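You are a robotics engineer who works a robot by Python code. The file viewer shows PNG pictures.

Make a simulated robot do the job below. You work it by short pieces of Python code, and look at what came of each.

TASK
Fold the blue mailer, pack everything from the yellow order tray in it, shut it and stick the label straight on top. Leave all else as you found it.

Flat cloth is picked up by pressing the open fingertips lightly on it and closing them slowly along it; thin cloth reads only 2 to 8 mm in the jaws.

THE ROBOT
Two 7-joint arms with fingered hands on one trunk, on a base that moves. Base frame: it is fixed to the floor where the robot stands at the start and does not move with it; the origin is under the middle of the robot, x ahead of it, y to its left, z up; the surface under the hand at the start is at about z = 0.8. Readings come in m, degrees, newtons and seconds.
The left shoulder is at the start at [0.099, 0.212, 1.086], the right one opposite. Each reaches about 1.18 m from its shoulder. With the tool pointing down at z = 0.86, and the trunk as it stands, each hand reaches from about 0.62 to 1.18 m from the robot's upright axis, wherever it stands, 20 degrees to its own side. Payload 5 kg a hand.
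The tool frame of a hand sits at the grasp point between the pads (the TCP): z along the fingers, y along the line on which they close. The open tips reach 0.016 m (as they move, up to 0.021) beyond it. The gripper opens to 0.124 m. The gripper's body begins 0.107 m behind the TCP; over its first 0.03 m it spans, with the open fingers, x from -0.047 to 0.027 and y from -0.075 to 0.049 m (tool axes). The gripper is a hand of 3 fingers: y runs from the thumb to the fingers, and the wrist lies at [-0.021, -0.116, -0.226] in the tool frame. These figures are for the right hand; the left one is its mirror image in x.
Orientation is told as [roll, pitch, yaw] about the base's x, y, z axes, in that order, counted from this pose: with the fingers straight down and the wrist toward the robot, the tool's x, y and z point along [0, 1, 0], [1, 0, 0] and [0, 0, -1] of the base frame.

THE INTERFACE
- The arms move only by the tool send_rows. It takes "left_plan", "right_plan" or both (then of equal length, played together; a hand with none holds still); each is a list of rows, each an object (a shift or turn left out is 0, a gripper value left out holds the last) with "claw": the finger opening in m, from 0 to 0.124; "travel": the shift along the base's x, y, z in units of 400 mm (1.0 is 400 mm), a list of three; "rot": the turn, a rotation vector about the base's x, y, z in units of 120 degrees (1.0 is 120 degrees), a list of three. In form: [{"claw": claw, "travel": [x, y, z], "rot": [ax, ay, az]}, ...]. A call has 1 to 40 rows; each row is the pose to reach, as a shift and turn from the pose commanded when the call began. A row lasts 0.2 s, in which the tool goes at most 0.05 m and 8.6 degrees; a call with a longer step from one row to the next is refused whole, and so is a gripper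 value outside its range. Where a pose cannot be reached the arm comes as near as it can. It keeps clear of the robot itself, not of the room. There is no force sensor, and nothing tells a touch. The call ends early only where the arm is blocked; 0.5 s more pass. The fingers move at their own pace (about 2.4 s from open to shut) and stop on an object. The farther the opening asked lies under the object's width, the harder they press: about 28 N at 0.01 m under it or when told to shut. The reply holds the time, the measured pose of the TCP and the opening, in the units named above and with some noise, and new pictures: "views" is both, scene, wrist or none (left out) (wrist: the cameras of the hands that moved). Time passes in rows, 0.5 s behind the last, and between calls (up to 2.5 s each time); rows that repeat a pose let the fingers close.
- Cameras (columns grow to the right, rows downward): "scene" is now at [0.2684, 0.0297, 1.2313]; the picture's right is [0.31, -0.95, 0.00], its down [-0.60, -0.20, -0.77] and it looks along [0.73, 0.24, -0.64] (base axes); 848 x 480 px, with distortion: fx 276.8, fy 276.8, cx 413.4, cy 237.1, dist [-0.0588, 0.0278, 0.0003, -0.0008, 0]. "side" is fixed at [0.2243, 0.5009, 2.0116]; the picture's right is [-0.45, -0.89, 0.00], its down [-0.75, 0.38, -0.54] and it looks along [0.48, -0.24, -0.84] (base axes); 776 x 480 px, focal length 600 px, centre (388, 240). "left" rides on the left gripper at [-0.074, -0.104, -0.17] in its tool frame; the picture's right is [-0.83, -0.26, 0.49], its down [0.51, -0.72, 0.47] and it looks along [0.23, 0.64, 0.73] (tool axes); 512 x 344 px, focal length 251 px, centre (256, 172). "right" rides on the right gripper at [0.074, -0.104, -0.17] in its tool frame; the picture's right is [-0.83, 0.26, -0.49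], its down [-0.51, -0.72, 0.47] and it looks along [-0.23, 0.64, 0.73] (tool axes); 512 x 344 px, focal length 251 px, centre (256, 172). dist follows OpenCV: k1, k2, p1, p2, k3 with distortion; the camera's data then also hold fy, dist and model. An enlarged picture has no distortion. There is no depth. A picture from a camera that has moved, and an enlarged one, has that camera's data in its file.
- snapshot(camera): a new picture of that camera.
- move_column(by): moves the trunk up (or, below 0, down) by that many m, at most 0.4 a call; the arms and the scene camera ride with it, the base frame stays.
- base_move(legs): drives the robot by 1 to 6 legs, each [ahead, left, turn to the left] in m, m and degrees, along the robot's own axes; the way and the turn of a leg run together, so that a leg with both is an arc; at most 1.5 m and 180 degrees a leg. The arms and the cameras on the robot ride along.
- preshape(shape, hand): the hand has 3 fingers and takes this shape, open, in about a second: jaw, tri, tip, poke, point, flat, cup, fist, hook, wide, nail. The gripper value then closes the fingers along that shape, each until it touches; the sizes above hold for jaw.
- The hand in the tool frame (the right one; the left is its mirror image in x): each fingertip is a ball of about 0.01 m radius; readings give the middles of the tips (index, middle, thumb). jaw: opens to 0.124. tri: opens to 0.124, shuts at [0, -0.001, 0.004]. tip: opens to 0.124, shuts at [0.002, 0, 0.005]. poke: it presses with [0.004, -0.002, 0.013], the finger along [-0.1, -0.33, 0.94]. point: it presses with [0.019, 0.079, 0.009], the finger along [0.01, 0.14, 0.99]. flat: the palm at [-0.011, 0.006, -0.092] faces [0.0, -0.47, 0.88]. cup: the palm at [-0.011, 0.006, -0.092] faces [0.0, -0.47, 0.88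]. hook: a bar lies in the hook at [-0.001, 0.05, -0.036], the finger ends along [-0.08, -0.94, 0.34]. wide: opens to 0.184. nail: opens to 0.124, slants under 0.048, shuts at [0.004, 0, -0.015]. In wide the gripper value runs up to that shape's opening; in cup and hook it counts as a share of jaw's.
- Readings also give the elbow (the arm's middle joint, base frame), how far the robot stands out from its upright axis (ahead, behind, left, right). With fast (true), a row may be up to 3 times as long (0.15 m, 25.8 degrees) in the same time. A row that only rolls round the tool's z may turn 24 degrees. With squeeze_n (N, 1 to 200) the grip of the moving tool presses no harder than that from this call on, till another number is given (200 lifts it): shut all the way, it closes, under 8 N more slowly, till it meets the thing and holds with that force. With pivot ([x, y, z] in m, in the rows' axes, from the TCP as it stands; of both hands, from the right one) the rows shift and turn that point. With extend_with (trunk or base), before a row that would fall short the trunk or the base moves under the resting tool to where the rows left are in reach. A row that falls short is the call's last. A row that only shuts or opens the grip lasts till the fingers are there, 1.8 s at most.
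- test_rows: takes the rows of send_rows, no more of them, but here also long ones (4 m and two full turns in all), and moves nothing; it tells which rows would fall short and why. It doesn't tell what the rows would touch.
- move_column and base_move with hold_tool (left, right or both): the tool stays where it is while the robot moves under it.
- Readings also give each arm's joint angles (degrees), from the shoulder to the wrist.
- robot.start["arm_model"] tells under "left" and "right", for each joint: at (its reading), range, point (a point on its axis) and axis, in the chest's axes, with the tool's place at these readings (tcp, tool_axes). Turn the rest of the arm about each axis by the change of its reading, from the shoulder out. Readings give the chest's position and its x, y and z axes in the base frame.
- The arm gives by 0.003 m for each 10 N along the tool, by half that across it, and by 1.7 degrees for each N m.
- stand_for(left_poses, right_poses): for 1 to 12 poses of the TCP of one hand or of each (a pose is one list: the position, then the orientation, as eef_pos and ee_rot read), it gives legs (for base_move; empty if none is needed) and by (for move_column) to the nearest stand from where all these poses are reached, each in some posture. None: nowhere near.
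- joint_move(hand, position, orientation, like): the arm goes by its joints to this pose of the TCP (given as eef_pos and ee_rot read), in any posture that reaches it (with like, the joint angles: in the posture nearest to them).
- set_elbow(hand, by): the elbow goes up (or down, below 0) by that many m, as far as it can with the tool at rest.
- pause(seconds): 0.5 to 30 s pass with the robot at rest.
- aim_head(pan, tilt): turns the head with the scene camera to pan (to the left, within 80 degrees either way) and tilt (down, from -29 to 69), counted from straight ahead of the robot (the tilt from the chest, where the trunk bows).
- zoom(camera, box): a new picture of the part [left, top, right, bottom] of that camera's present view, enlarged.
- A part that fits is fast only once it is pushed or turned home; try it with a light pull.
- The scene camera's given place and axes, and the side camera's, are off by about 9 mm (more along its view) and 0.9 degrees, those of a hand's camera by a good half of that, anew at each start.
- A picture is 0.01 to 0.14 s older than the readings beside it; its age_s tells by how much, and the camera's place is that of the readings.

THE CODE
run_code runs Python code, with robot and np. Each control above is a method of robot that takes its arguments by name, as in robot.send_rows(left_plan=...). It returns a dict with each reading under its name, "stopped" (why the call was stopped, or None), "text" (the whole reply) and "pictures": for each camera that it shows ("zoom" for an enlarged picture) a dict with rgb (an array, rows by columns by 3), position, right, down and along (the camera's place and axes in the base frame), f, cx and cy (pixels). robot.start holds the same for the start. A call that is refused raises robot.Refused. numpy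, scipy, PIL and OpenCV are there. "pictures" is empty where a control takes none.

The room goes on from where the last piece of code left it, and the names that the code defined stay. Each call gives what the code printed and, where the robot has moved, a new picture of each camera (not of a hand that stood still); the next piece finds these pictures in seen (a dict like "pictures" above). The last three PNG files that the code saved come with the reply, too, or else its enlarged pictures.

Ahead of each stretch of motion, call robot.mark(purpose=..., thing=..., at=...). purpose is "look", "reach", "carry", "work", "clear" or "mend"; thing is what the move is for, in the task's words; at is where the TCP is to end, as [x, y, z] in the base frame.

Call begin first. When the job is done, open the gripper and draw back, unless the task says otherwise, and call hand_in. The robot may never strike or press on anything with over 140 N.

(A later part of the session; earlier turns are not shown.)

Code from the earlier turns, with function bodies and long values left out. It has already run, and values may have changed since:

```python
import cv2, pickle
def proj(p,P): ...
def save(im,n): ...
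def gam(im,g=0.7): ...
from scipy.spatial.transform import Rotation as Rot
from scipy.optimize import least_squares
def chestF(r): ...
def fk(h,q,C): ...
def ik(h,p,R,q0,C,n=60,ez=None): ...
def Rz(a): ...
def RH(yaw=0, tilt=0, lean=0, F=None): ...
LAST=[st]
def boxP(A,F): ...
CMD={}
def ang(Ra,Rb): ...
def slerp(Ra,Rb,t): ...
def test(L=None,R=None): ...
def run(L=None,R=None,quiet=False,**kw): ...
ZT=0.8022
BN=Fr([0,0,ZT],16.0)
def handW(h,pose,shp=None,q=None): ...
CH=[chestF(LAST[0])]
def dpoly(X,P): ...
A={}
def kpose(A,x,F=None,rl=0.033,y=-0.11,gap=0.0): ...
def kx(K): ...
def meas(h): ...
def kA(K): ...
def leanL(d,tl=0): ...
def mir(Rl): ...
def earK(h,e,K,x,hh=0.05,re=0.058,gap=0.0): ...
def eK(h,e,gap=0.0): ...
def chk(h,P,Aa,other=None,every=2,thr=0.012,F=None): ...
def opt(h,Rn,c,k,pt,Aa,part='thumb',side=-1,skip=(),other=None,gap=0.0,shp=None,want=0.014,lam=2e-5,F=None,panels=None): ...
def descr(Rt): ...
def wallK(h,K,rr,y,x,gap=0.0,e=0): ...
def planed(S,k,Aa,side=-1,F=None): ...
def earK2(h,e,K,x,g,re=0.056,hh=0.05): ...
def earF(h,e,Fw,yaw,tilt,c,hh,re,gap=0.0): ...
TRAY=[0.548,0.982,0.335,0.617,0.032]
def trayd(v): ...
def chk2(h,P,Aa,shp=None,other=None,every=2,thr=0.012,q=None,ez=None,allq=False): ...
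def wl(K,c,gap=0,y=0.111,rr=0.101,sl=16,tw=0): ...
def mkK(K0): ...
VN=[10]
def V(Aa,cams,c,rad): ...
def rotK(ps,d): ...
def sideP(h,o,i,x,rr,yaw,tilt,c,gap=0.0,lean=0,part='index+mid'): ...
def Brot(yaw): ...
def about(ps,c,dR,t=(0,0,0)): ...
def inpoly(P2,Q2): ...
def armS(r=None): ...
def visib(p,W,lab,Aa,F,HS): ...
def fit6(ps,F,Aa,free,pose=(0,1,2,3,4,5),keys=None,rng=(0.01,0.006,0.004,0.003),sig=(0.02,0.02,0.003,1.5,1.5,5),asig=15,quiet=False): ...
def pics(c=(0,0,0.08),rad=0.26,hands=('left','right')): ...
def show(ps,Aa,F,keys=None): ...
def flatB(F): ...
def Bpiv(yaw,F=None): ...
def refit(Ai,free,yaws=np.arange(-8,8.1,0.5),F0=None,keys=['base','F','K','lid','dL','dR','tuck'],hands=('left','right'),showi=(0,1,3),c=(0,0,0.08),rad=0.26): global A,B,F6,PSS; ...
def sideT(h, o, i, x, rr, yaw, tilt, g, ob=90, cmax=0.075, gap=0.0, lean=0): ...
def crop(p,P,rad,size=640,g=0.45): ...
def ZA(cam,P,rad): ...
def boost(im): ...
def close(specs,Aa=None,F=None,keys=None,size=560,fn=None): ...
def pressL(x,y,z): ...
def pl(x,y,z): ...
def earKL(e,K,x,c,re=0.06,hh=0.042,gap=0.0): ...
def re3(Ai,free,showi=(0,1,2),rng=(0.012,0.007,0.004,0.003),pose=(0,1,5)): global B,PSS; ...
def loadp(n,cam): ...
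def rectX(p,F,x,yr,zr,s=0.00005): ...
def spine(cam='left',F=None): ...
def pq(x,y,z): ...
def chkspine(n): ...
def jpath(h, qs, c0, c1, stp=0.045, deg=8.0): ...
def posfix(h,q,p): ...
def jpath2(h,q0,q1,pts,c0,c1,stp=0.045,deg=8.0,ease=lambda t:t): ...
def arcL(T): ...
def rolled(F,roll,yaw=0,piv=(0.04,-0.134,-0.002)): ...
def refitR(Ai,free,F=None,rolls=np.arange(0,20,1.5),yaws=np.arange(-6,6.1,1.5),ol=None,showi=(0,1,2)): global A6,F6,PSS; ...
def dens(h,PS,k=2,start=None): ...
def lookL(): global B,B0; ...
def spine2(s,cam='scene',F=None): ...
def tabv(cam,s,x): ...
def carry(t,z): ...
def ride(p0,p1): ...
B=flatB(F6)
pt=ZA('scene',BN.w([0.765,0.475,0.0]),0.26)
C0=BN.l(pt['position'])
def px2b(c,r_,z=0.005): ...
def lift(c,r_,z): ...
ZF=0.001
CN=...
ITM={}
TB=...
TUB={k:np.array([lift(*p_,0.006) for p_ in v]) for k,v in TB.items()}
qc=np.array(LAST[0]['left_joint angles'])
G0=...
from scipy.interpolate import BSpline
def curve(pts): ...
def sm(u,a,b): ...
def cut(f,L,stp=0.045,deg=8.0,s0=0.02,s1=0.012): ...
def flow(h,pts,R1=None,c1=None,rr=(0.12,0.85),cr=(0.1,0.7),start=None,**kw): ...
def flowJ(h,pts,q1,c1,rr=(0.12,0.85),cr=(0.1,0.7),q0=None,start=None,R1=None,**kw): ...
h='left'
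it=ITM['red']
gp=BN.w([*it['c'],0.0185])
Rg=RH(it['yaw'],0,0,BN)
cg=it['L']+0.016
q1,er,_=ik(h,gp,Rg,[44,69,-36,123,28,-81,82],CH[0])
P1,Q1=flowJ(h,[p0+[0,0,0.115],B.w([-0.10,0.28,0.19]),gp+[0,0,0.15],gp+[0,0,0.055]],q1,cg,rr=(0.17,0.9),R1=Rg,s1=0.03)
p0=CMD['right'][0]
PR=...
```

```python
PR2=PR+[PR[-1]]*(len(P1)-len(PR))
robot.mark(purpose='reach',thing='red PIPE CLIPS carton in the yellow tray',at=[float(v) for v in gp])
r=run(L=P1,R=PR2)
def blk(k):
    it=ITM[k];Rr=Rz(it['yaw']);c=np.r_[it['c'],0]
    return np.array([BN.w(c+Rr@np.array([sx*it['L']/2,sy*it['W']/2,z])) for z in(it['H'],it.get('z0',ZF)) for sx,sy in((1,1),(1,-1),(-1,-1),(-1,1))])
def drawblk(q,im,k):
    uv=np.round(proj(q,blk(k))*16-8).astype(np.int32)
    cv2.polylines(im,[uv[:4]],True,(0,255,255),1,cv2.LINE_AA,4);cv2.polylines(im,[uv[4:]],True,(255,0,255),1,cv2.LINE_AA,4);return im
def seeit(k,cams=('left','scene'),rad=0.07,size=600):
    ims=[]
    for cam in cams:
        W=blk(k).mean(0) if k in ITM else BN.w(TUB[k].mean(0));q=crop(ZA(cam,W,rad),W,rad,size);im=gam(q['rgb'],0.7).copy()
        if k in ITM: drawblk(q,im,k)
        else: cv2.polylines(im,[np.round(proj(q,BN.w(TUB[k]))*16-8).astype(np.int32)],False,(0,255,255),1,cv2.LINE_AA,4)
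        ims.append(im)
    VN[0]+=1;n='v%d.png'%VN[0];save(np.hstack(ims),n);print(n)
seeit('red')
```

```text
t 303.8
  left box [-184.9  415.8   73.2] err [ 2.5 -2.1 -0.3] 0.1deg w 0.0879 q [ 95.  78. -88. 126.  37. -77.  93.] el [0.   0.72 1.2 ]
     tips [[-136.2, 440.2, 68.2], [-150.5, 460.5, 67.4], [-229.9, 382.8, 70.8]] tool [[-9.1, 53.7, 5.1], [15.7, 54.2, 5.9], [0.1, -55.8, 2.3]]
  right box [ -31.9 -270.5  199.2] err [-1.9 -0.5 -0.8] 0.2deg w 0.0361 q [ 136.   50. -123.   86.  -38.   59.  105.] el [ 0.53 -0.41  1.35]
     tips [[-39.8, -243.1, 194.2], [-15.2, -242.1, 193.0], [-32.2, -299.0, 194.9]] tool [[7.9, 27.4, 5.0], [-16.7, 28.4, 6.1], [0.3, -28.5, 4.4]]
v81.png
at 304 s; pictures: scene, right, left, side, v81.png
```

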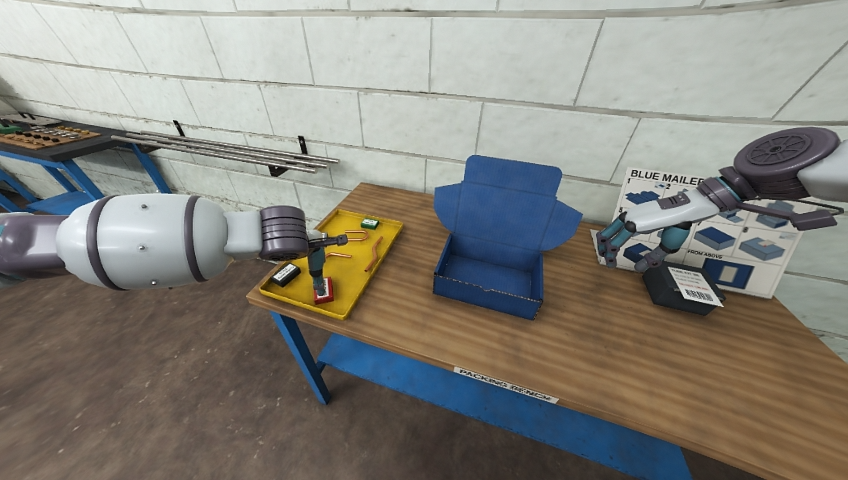

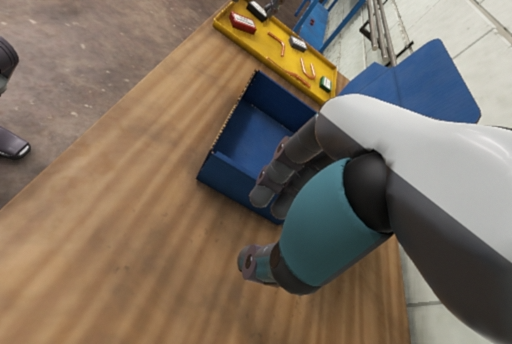

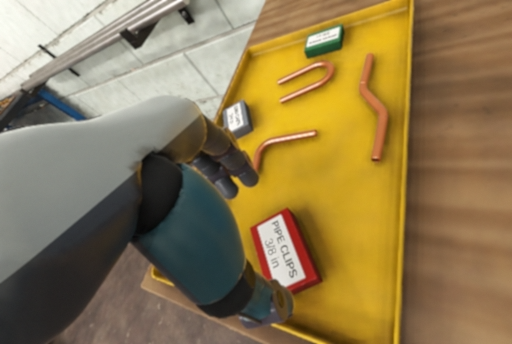

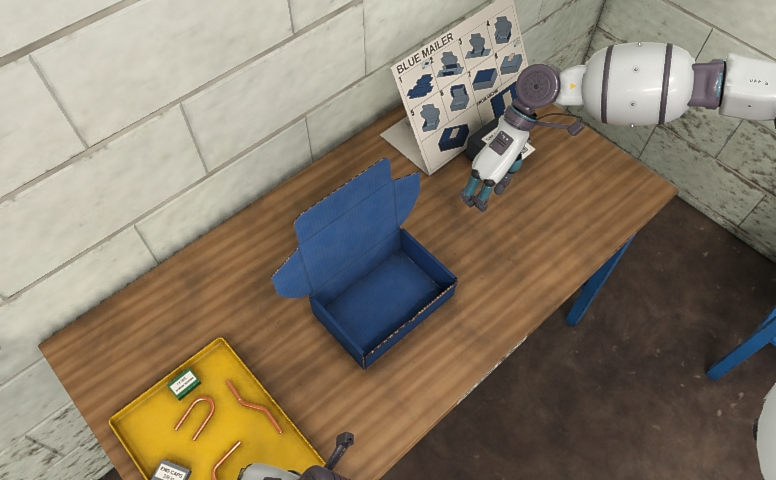

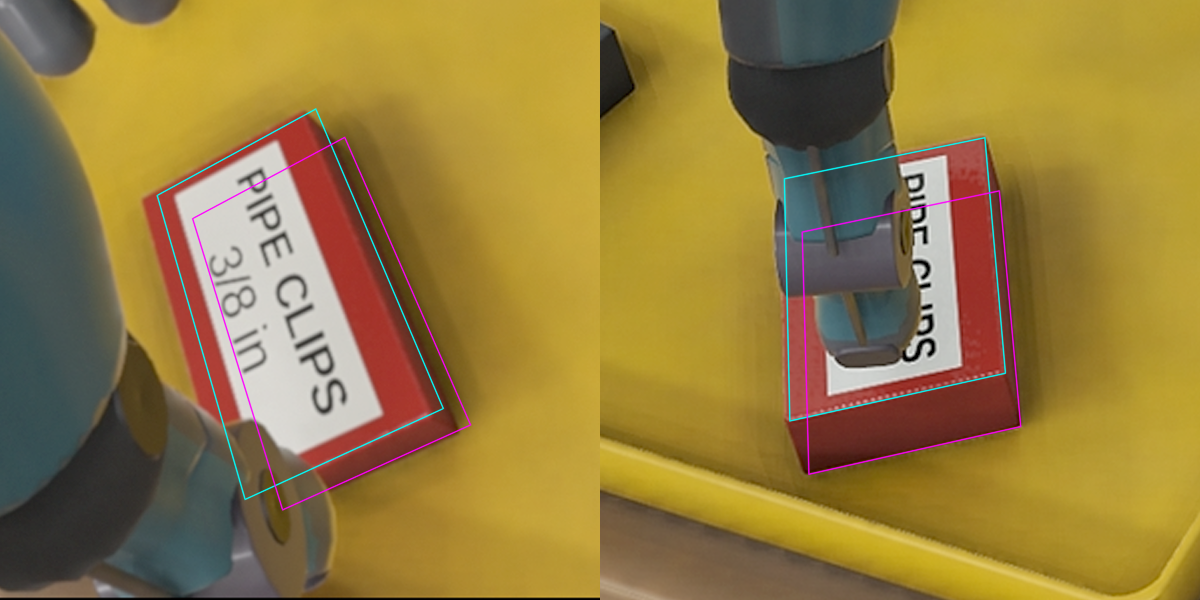

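```python
gp2=gp+Rg[:,1]*0.001+Rg[:,0]*0.002
robot.mark(purpose='reach',thing='red PIPE CLIPS carton in the yellow tray',at=[float(v) for v in gp2])
Lp=flow('left',[gp2],Rg,0.086,cr=(0,0.3),s0=0.03,s1=0.01)
r=run(L=Lp+[[gp2,Rg,0.055]],squeeze_n=12)
seeit('red')
```

```text
t 305.9
  left box [-186.1  419.6   17.8] err [ 1.7 -0.4 -0.7] 0.1deg w 0.0694 q [ 94.  76. -93. 123.  32. -73.  97.] el [0.01 0.72 1.19]
     tips [[-144.5, 438.8, 13.9], [-158.4, 459.9, 13.7], [-222.3, 392.4, 14.6]] tool [[-9.2, 44.9, 3.9], [16.0, 46.2, 4.1], [-0.5, -45.3, 3.2]]
  right box [ -31.7 -270.2  199.2] err [-1.7 -0.2 -0.8] 0.4deg w 0.0361 q [ 136.   51. -123.   86.  -39.   59.  105.] el [ 0.53 -0.41  1.34]
     tips [[-39.6, -242.8, 194.1], [-15.0, -241.8, 192.9], [-32.0, -298.7, 194.9]] tool [[7.9, 27.4, 5.0], [-16.7, 28.4, 6.1], [0.3, -28.5, 4.4]]
v82.png
at 306 s; pictures: scene, left, side, v82.png
```

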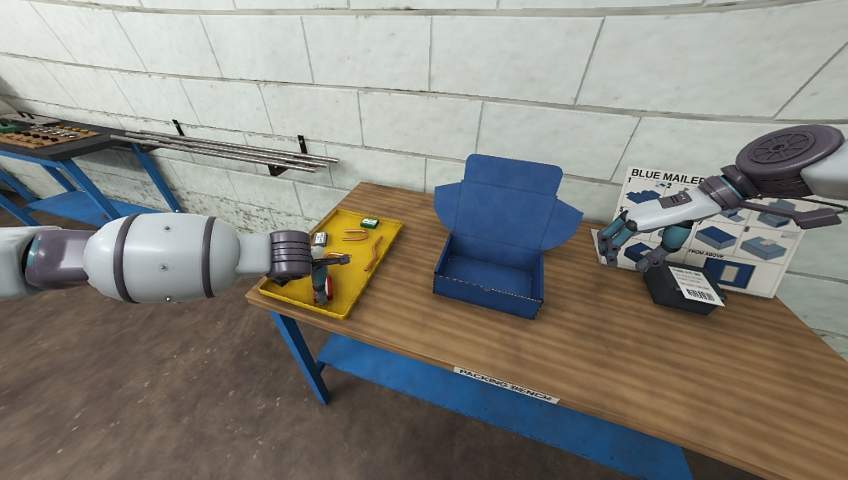

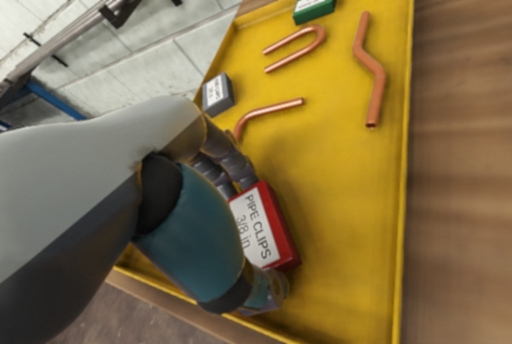

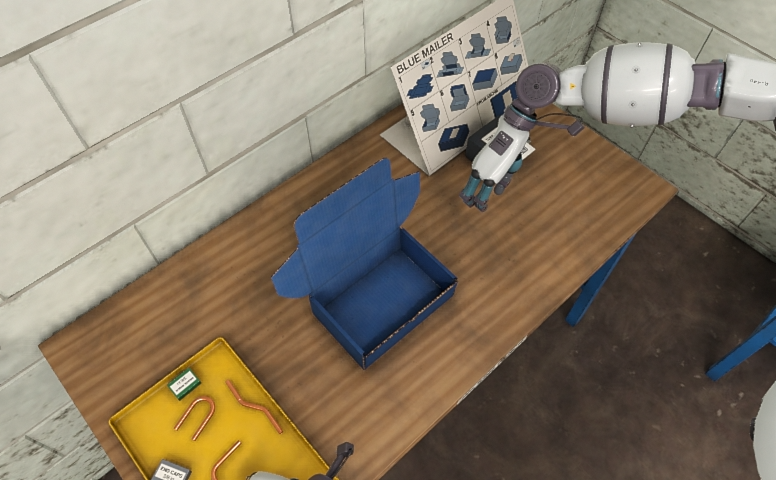

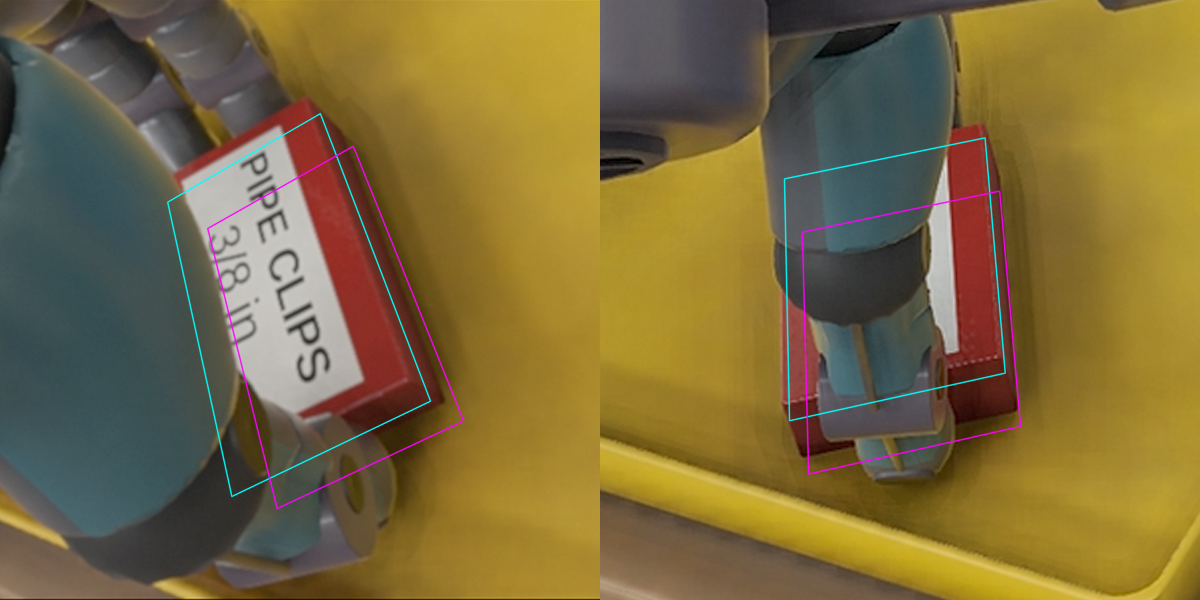

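```python
ps=pics((0,0,0.1),0.27,());F6,A6=fit6(ps,B,A,['K','lid','F'],pose=(0,1,5),rng=(0.008,0.004));B=flatB(F6);A.update(A6)
def minclear(h,P,shp=None,Aa=None):
    BP=boxP(Aa or A,B);best=(1,'',0)
    for i,p in enumerate(P):
        for k,v in handW(h,p,shp).items():
            for n,Pn in BP.items():
                if n=='base': continue
                d=(dpoly(v[:,:3],Pn)-v[:,3]).min()-0.001
                if d<best[0]: best=(d,k+'-'+n,i)
    return best
def carryto(k,xy,z,yaw,copen,top=0.175,go=True,name=None,over=0.0):
    h='left';p0=CMD[h][0];pp=B.w([*xy,z]);Rp_=RH(yaw,0,0,B);up=np.array([0,0,1.]);zt=ZT+top
    P=flow(h,[np.r_[p0[:2],zt-0.04],np.r_[B.w([-0.02,0.12,0])[:2],zt+0.0],np.r_[pp[:2],zt-0.02],pp],Rp_,None,rr=(0.12,0.75),s0=0.012,s1=0.008)
    mc=minclear(h,P+[[pp,Rp_,copen]]);cross=min(B.l(p[0])[2] for p in P if 0.07<B.l(p[0])[1]<0.19 or 0) if any(0.07<B.l(p[0])[1]<0.19 for p in P) else None
    print(len(P),'clear %.1f %s %d'%(mc[0]*1000,mc[1],mc[2]),'z over wall',cross)
    if not go or mc[0]<0.002: return P
    robot.mark(purpose='carry',thing=name,at=[float(v) for v in pp])
    r=run(L=P);return P
P=carryto('red',(0.002,-0.082),0.019,0,0.084,name='red PIPE CLIPS carton: into the mailer')
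close([('left',(0,-0.08,0.01),0.09),('side',(0,-0.05,0.02),0.13)],None,B,size=600)
```

```text
n [1136, 1214] bench [0.7959 0.0245 0.    ] yaw 15.4 pitch 0.0 roll 0.0 K=84.9(0.3) lid=-0.9(0.4) F=87.6(0.2)
19 clear 17.9 index-K 19 z over wall 0.165081395136488
t 310.2
  left box [  2.8 -83.1  16.6] err [ 0.8 -1.1 -2.4] 0.4deg w 0.0688 q [ 99.  21. -92.  92.  37. -73.  80.] el [0.39 0.5  1.11]
     tips [[46.9, -91.7, 11.5], [47.9, -66.5, 12.3], [-42.7, -83.3, 13.1]] tool [[-8.9, 44.1, 5.2], [16.3, 45.3, 4.4], [0.1, -45.5, 3.4]]
  right box [ -32.4 -270.9  199.4] err [-1.7 -0.2 -0.6] 0.3deg w 0.0361 q [ 136.   51. -123.   86.  -39.   59.  105.] el [ 0.53 -0.41  1.34]
     tips [[-40.2, -243.5, 194.3], [-15.6, -242.6, 193.1], [-32.7, -299.4, 195.1]] tool [[7.9, 27.4, 5.0], [-16.7, 28.4, 6.1], [0.3, -28.5, 4.4]]
v83.png
at 310 s; pictures: scene, left, side, v83.png
```

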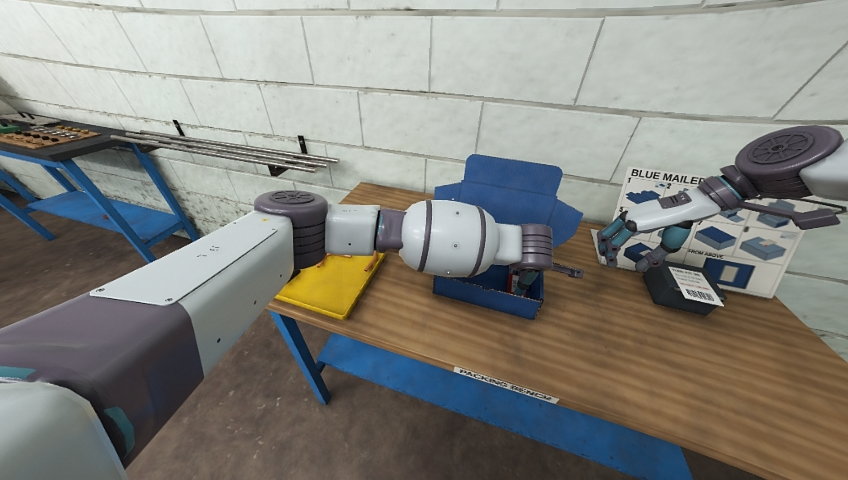

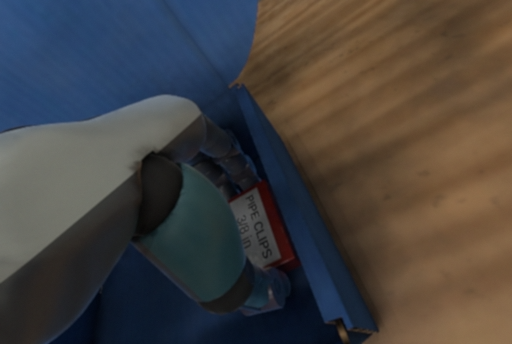

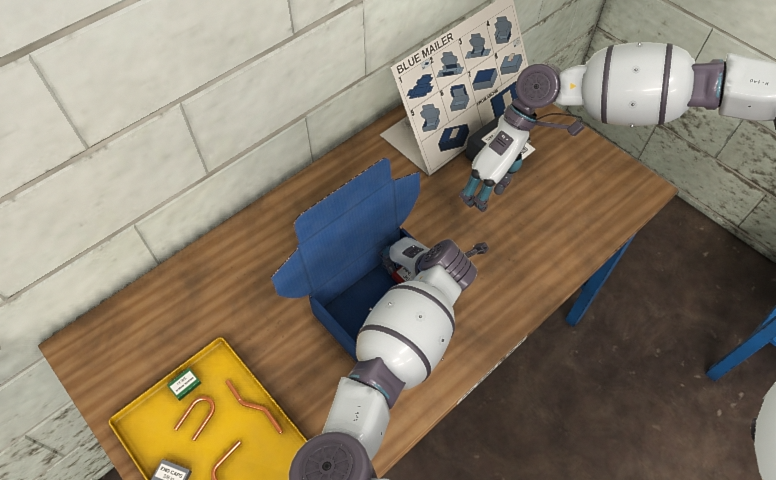

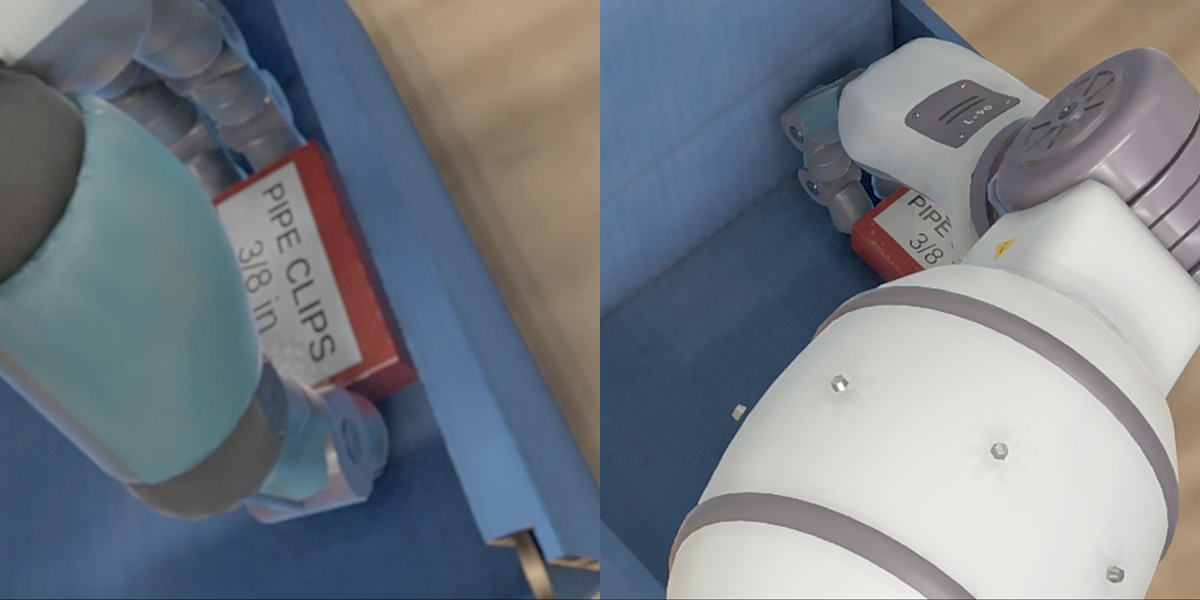

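```python
def reachto(gp,Rg,cg,copen,name,top=0.14,hover=0.0,go=True,shp=None):
    h='left';p0=CMD[h][0];zt=ZT+top;st=[p0,CMD[h][1],copen]
    P=flow(h,[np.r_[p0[:2],zt-0.005],np.r_[B.w([-0.03,0.14,0])[:2],zt+0.01],np.r_[gp[:2],zt-0.02],gp+[0,0,hover]],Rg,cg,rr=(0.22,0.8),cr=(0.2,0.6),start=st,s0=0.02,s1=0.03 if hover else 0.01)
    mc=minclear(h,P,shp);print(len(P),'clear %.1f %s %d'%(mc[0]*1000,mc[1],mc[2]))
    if not go or mc[0]<0.002: return [st]+P
    if abs(CMD[h][2]-copen)>1e-4:
        robot.mark(purpose='clear',thing='the thing just packed',at=[float(v) for v in p0]);run(L=[st],quiet=True)
    robot.mark(purpose='reach',thing=name,at=[float(v) for v in gp]);r=run(L=P);return P
it=ITM['black'];Rg=RH(it['yaw'],0,0,BN);gp=BN.w([*it['c'],0.0195])-Rg[:,0]*0.001-Rg[:,1]*0.001
P=reachto(gp,Rg,0.082,0.082,'black FLARE NUTS carton in the yellow tray',hover=0.04)
seeit('black')
```

```text
18 clear 21.4 index2-K 0
t 315.5
  left box [-173.9  549.6   60.9] err [ 2.1 -2.5  1.4] 0.5deg w 0.0816 q [ 94.  90. -89. 106.  77. -33.  12.] el [-0.09  0.71  1.24]
     tips [[-125.1, 531.9, 56.6], [-122.3, 557.3, 56.4], [-225.1, 558.0, 56.5]] tool [[-8.9, 51.1, 4.6], [16.6, 49.4, 4.7], [-0.6, -52.0, 4.1]]
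  right box [ -32.5 -271.3  199.4] err [-1.8 -0.6 -0.6] 0.2deg w 0.0361 q [ 136.   50. -123.   86.  -38.   59.  105.] el [ 0.53 -0.41  1.34]
     tips [[-40.3, -243.9, 194.4], [-15.7, -242.9, 193.2], [-32.8, -299.8, 195.1]] tool [[7.9, 27.4, 5.0], [-16.7, 28.4, 6.1], [0.3, -28.5, 4.4]]
v84.png
at 316 s; pictures: scene, left, side, v84.png
```

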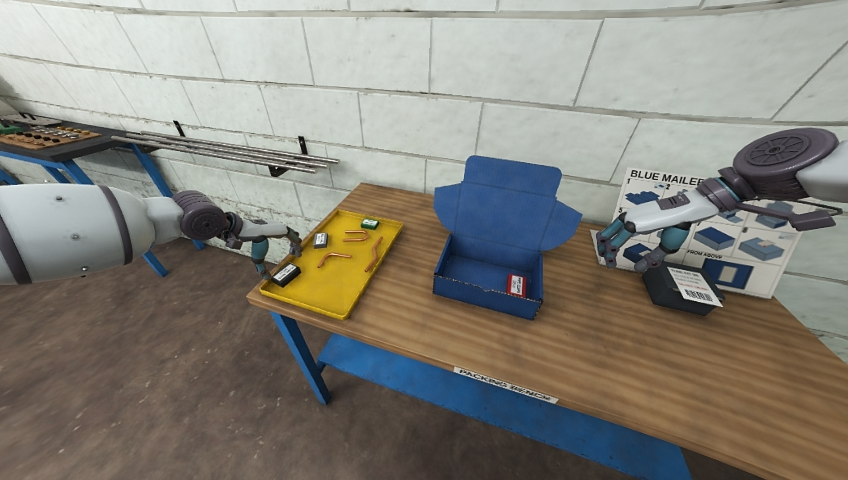

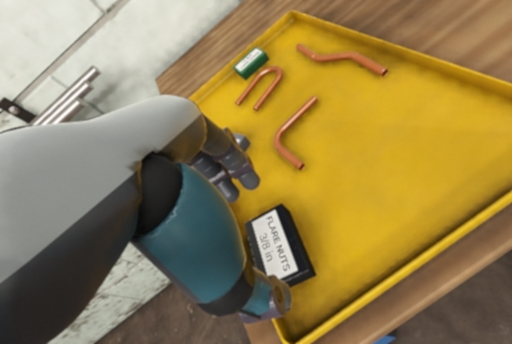

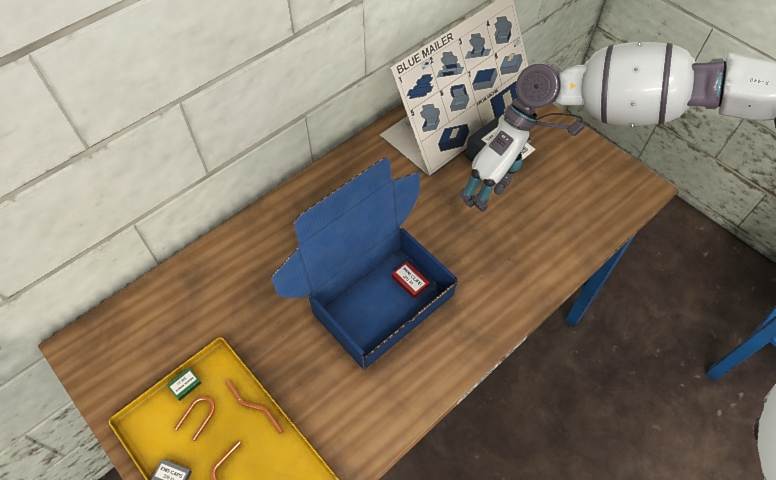

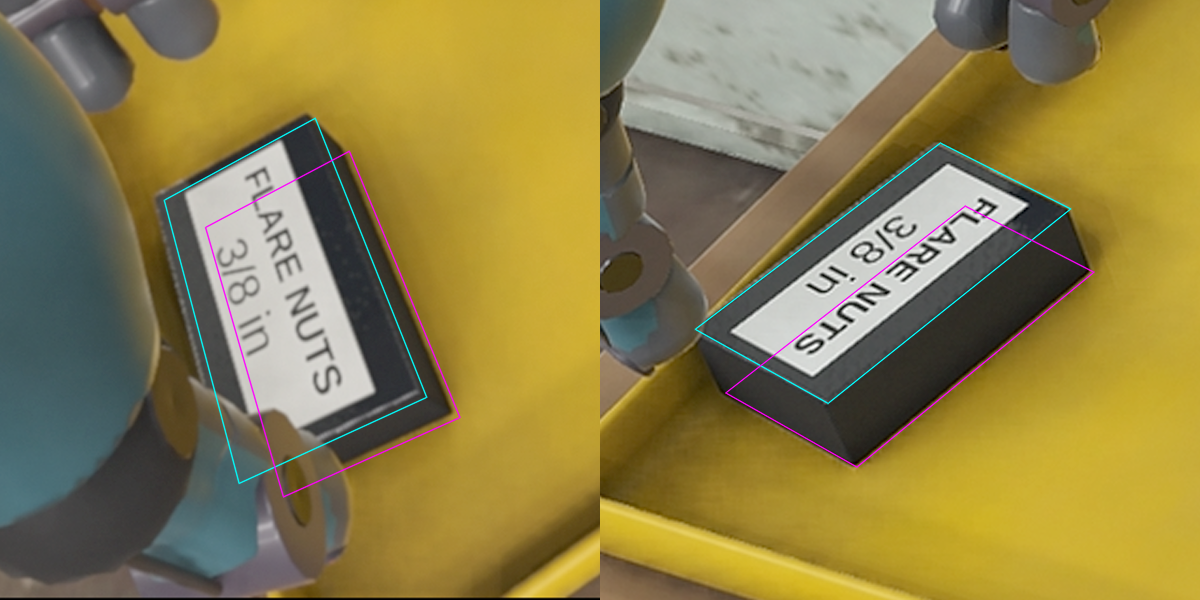

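```python
def grip(gp,Rg,cg,cclose,sq,name):
    robot.mark(purpose='reach',thing=name,at=[float(v) for v in gp])
    Lp=flow('left',[gp],Rg,cg,cr=(0,0.3),s0=0.03,s1=0.01)
    r=run(L=Lp+[[gp,Rg,cclose]],squeeze_n=sq,quiet=True);print('grip w',r['left_gripper_width'],'z',round(r['left_eef_pos'][2]-ZT,4),np.round(np.array(r['left_fingertips'])*1000,1).tolist());return r
r=grip(gp+Rg[:,0]*0.002-[0,0,0.001],Rg,0.082,0.05,14,'black FLARE NUTS carton in the yellow tray')
zg=r['left_eef_pos'][2]-ZT
if 0.06<r['left_gripper_width']<0.073:
    P=carryto('black',(0.002,-0.082),zg-0.001+0.0191+0.003,0,0.08,top=0.15,name='black FLARE NUTS carton: into the mailer')
close([('left',(0,-0.08,0.03),0.07),('side',(0,-0.05,0.02),0.13)],None,B,size=600)
```

```text
grip w 0.0642 z 0.0182 [[-9.2, 40.4, 4.5], [16.0, 41.6, 4.6], [0.6, -43.1, 4.0]]
20 clear 21.0 mid2-K 20 z over wall 0.14136142008909247
t 322.2
  left box [  4.1 -83.4  38.4] err [ 2.1 -1.4 -0.9] 0.3deg w 0.0636 q [101.  21. -92.  92.  38. -74.  80.] el [0.4  0.5  1.12]
     tips [[44.6, -92.3, 34.0], [45.7, -67.1, 33.9], [-40.3, -83.7, 33.9]] tool [[-9.2, 40.4, 4.5], [16.0, 41.6, 4.6], [-0.1, -44.4, 4.4]]
  right box [ -32.2 -271.2  199.3] err [-1.6 -0.5 -0.7] 0.2deg w 0.0361 q [ 136.   51. -123.   86.  -39.   59.  105.] el [ 0.53 -0.41  1.34]
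     tips [[-40.1, -243.7, 194.3], [-15.5, -242.8, 193.1], [-32.6, -299.7, 195.0]] tool [[7.9, 27.4, 5.0], [-16.7, 28.4, 6.1], [0.3, -28.5, 4.4]]
v85.png
at 322 s; pictures: scene, left, side, v85.png
```

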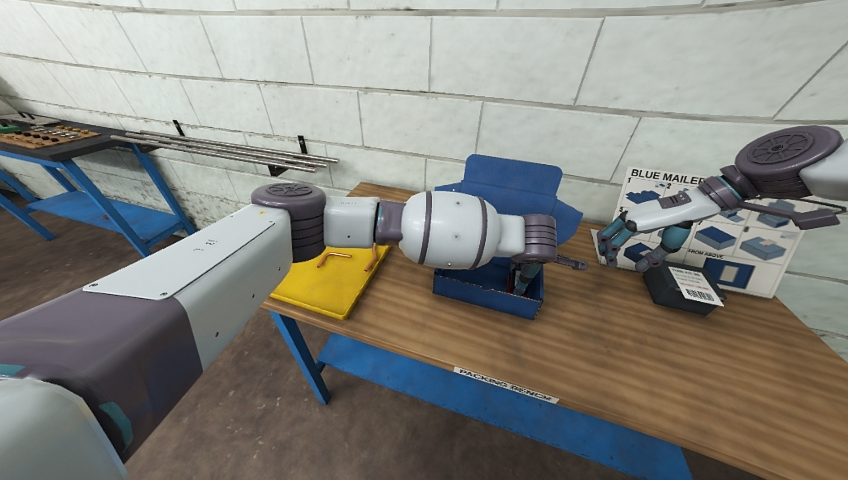

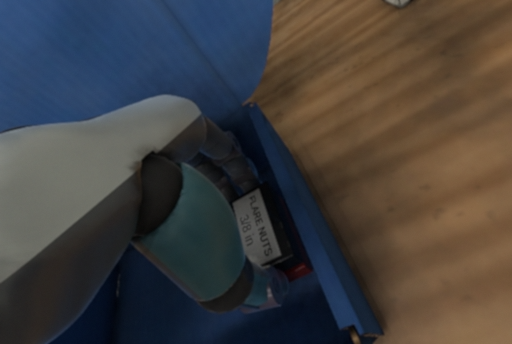

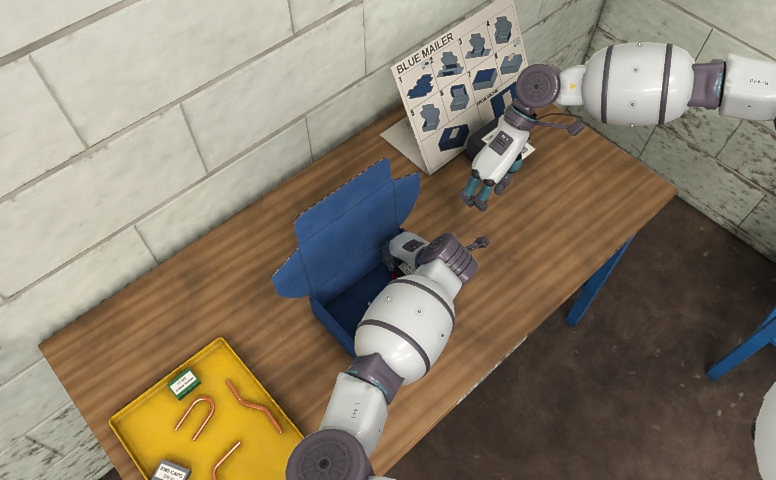

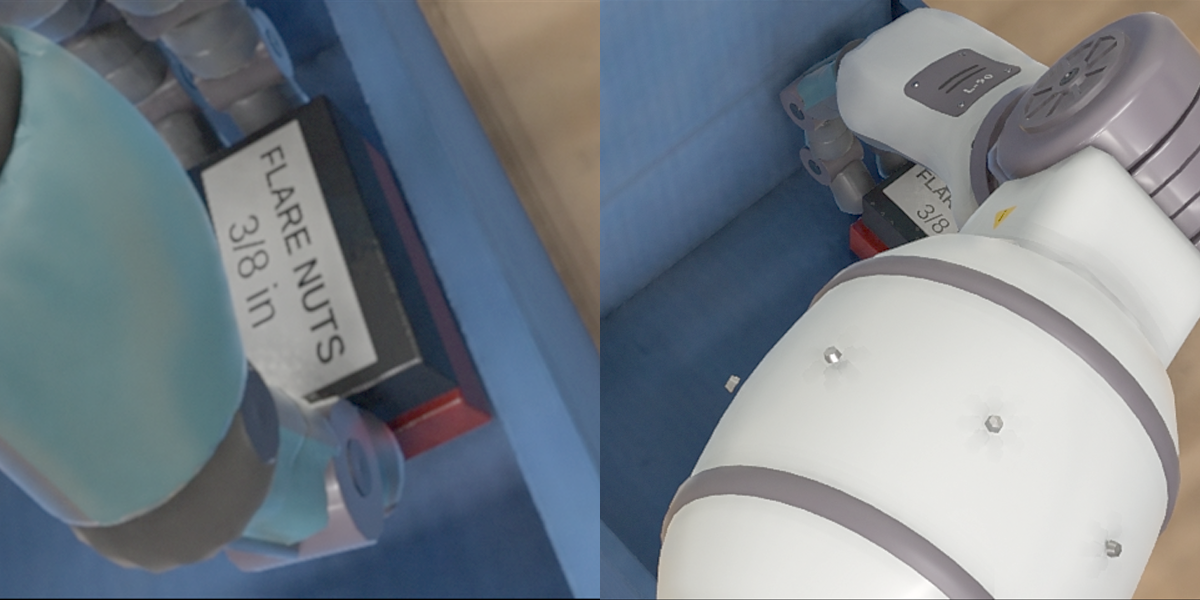

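```python
CH[0]=chestF(LAST[0])
it=ITM['green'];Rg=RH(it['yaw']+180,0,0,BN);gp=BN.w([*it['c'],0.018])-Rg[:,0]*0.0
h='left';p0=CMD[h][0];st=[p0,CMD[h][1],0.078]
P=flow(h,[np.r_[p0[:2],ZT+0.135],B.w([-0.05,0.15,0.155]),BN.w([0.82,0.44,0.15]),gp+[0,0,0.10],gp+[0,0,0.04]],Rg,0.068,rr=(0.35,0.92),cr=(0.2,0.6),start=st,s0=0.02,s1=0.03)
q=chk2(h,P,A,'jaw',every=1,thr=0.04);print(len(P));test(L=P)
```

```text
0 [102  22 -90  94  40 -76  78] el1.14  index2-lid:25 mid2-lid:25 index-K:26 index2-K:26 mid-K:26 mid2-K:26 index-lid:26
1 [104  24 -89  98  43 -78  77] el1.16  thumb-F:28 index2-lid:33 mid2-lid:33 index-lid:33 mid-lid:33 index-K:39 mid-K:39
2 [106  29 -88 102  45 -78  76] el1.17  thumb-F:40
19 [109  31 -99  50  59 -90 114] el1.19   TRAY-index:10
20
20 every row is in reach
left fingertips at the last pose, as now bent (base frame): [[0.772, 0.741, 0.854], [0.748, 0.735, 0.854], [0.788, 0.657, 0.855]]
at 322 s; pictures: scene, side
```

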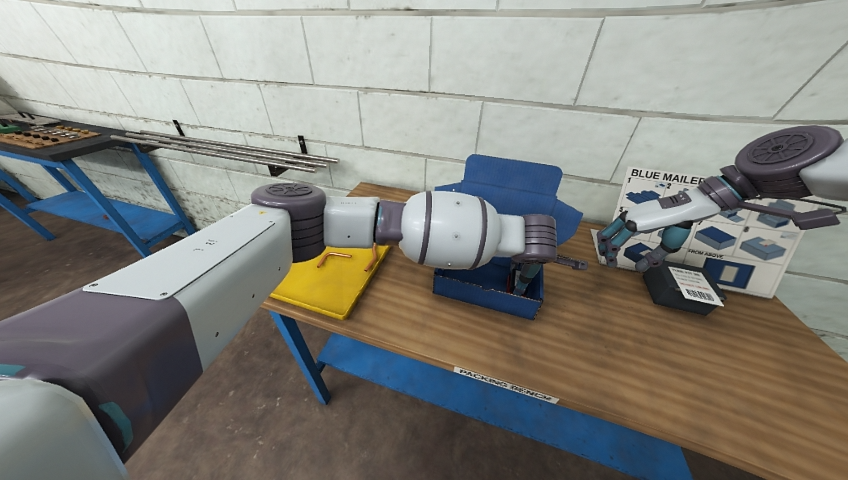

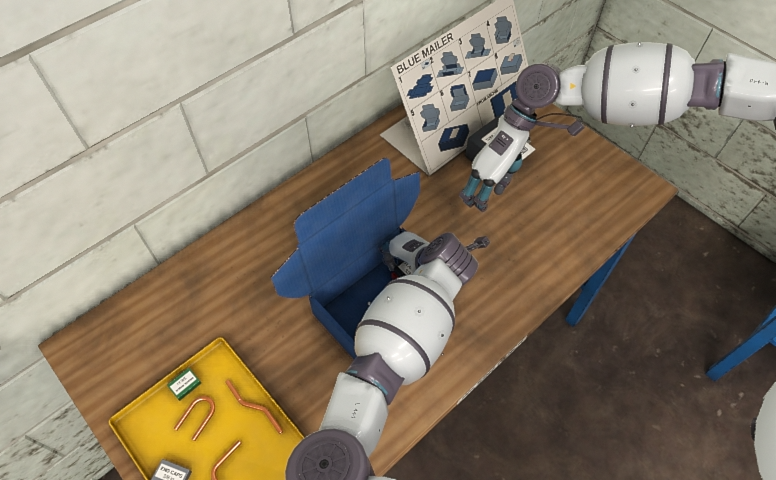

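```python
robot.mark(purpose='clear',thing='black FLARE NUTS carton',at=[float(v) for v in p0]);run(L=[st],quiet=True)
robot.mark(purpose='reach',thing='green BRAZE RINGS carton in the yellow tray',at=[float(v) for v in gp]);r=run(L=P);PG=P
seeit('green',('left','scene','side'),rad=0.06)
```

```text
t 328.5
  left box [137.8 436.3  58.3] err [1.9 0.4 0.3] 0.1deg w 0.0683 q [102.  31. -83.  49.  46. -95. 110.] el [0.35 0.56 1.15]
     tips [[144.7, 480.4, 52.9], [121.5, 479.8, 52.5], [139.3, 391.7, 54.7]] tool [[-8.2, 43.9, 5.3], [15.0, 43.9, 5.7], [-0.3, -44.6, 3.7]]
  right box [ -32.5 -271.   199.3] err [-1.8 -0.3 -0.7] 0.3deg w 0.0361 q [ 136.   51. -123.   86.  -39.   59.  105.] el [ 0.53 -0.41  1.34]
     tips [[-40.4, -243.6, 194.2], [-15.8, -242.6, 193.0], [-32.8, -299.5, 195.0]] tool [[7.9, 27.4, 5.0], [-16.7, 28.4, 6.1], [0.3, -28.5, 4.4]]
v86.png
at 328 s; pictures: scene, left, side, v86.png
```

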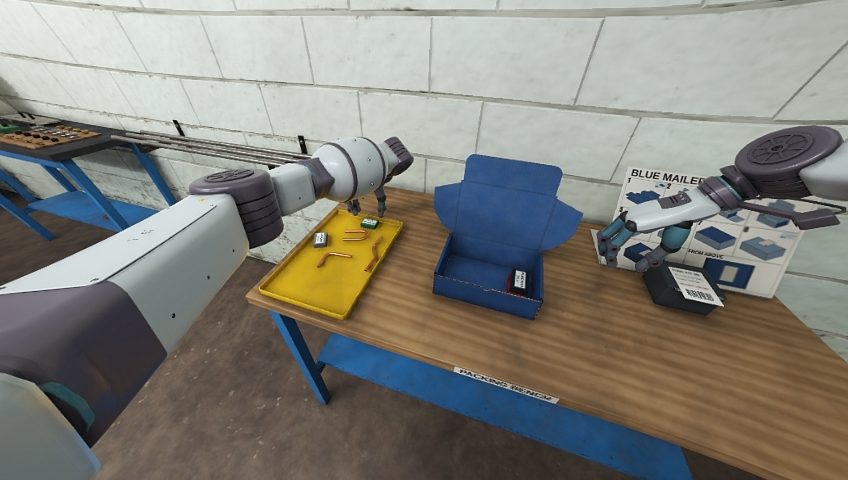

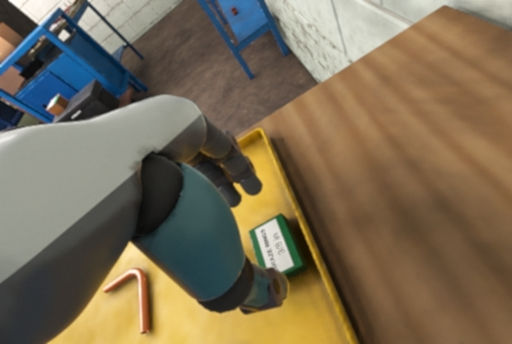

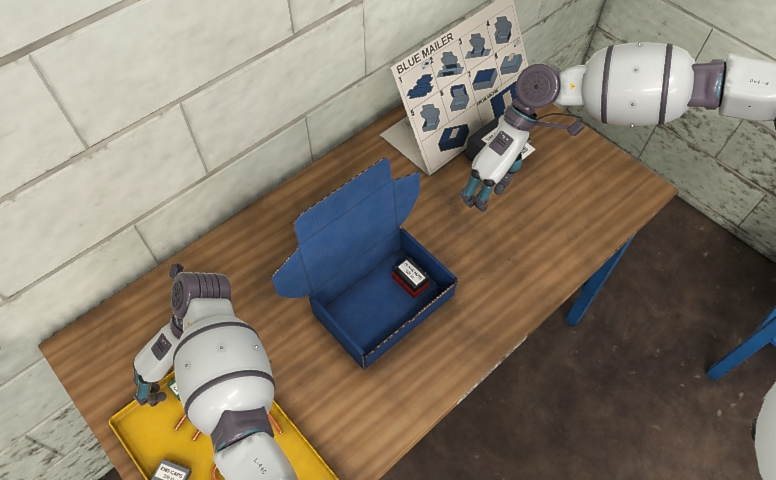

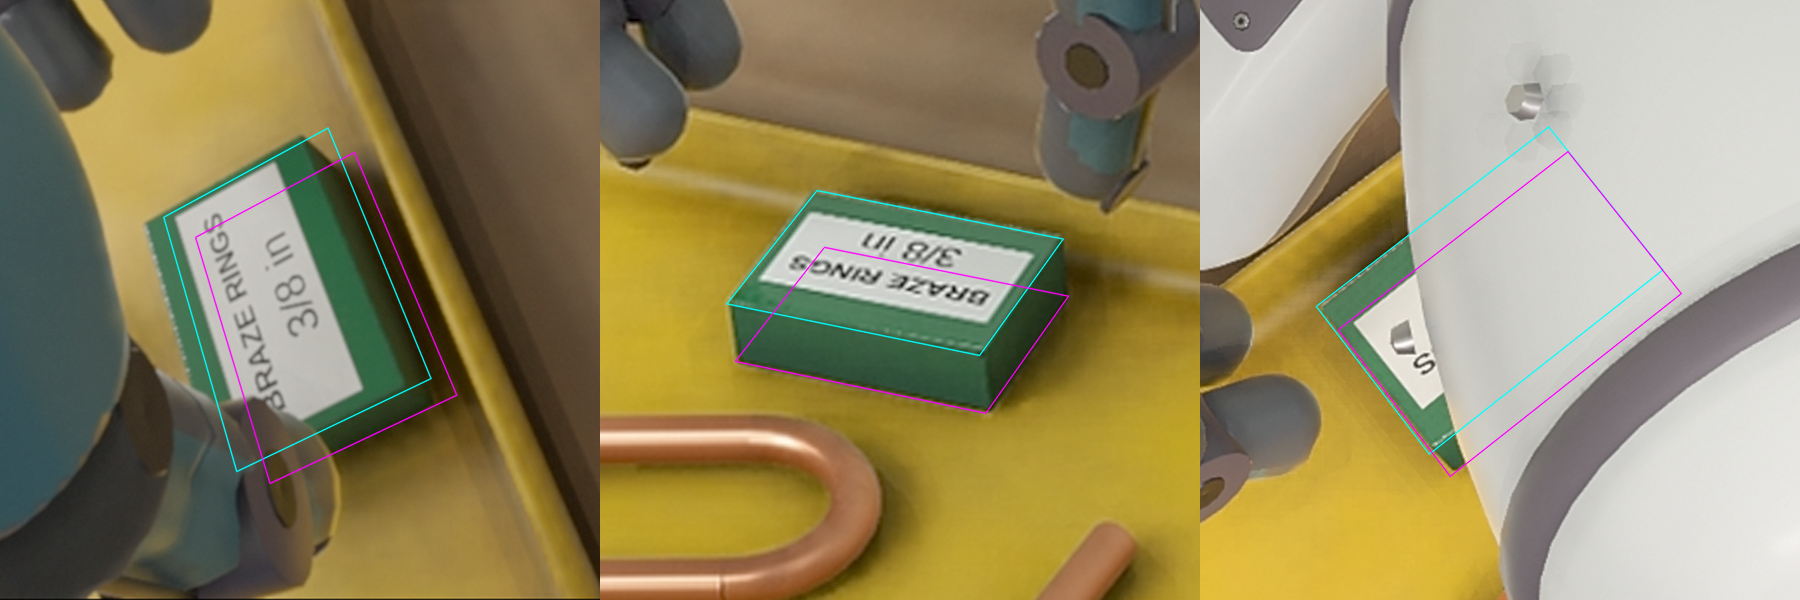

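```python
r=grip(gp-[0,0,0.0005],Rg,0.068,0.036,10,'green BRAZE RINGS carton in the yellow tray')
zg=r['left_eef_pos'][2]-ZT
pp=B.w([0.002,-0.031,zg-0.001+0.002])
P=flow(h,[gp+[0,0,0.09],BN.w([0.82,0.44,0.145]),B.w([-0.05,0.17,0.15]),np.r_[pp[:2],ZT+0.13],pp],RH(0,0,0,B),None,rr=(0.06,0.62),s0=0.012,s1=0.008)
mc=minclear(h,P);print(len(P),mc,[round(B.l(p[0])[2],3) for p in P if 0.07<B.l(p[0])[1]<0.19])
if 0.045<r['left_gripper_width']<0.058 and mc[0]>0.008:
    robot.mark(purpose='carry',thing='green BRAZE RINGS carton: into the mailer',at=[float(v) for v in pp]);r=run(L=P)
close([('left',(0,-0.04,0.02),0.07),('side',(0,-0.05,0.02),0.13)],None,B,size=600)
```

```text
grip w 0.0497 z 0.0185 [[-9.0, 33.0, 5.3], [15.3, 32.8, 5.0], [0.2, -38.8, 3.6]]
22 (np.float64(0.031237462793145043), 'index2-K', 21) [np.float64(0.146), np.float64(0.144), np.float64(0.141)]
t 335.2
  left box [  2.5 -32.5  17.5] err [ 0.5 -1.5 -2. ] 0.2deg w 0.0477 q [ 99.  26. -92.  95.  37. -71.  78.] el [0.37 0.53 1.12]
     tips [[34.4, -40.9, 12.4], [34.1, -17.8, 12.3], [-35.9, -32.6, 13.7]] tool [[-8.4, 31.9, 5.2], [14.7, 31.6, 5.3], [-0.2, -38.4, 3.7]]
  right box [ -32.3 -271.   199.2] err [-1.6 -0.3 -0.8] 0.3deg w 0.0361 q [ 136.   51. -123.   86.  -39.   59.  105.] el [ 0.53 -0.41  1.34]
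     tips [[-40.2, -243.6, 194.2], [-15.6, -242.7, 193.0], [-32.7, -299.5, 194.9]] tool [[7.9, 27.4, 5.0], [-16.7, 28.4, 6.1], [0.3, -28.5, 4.4]]
v87.png
at 335 s; pictures: scene, left, side, v87.png
```

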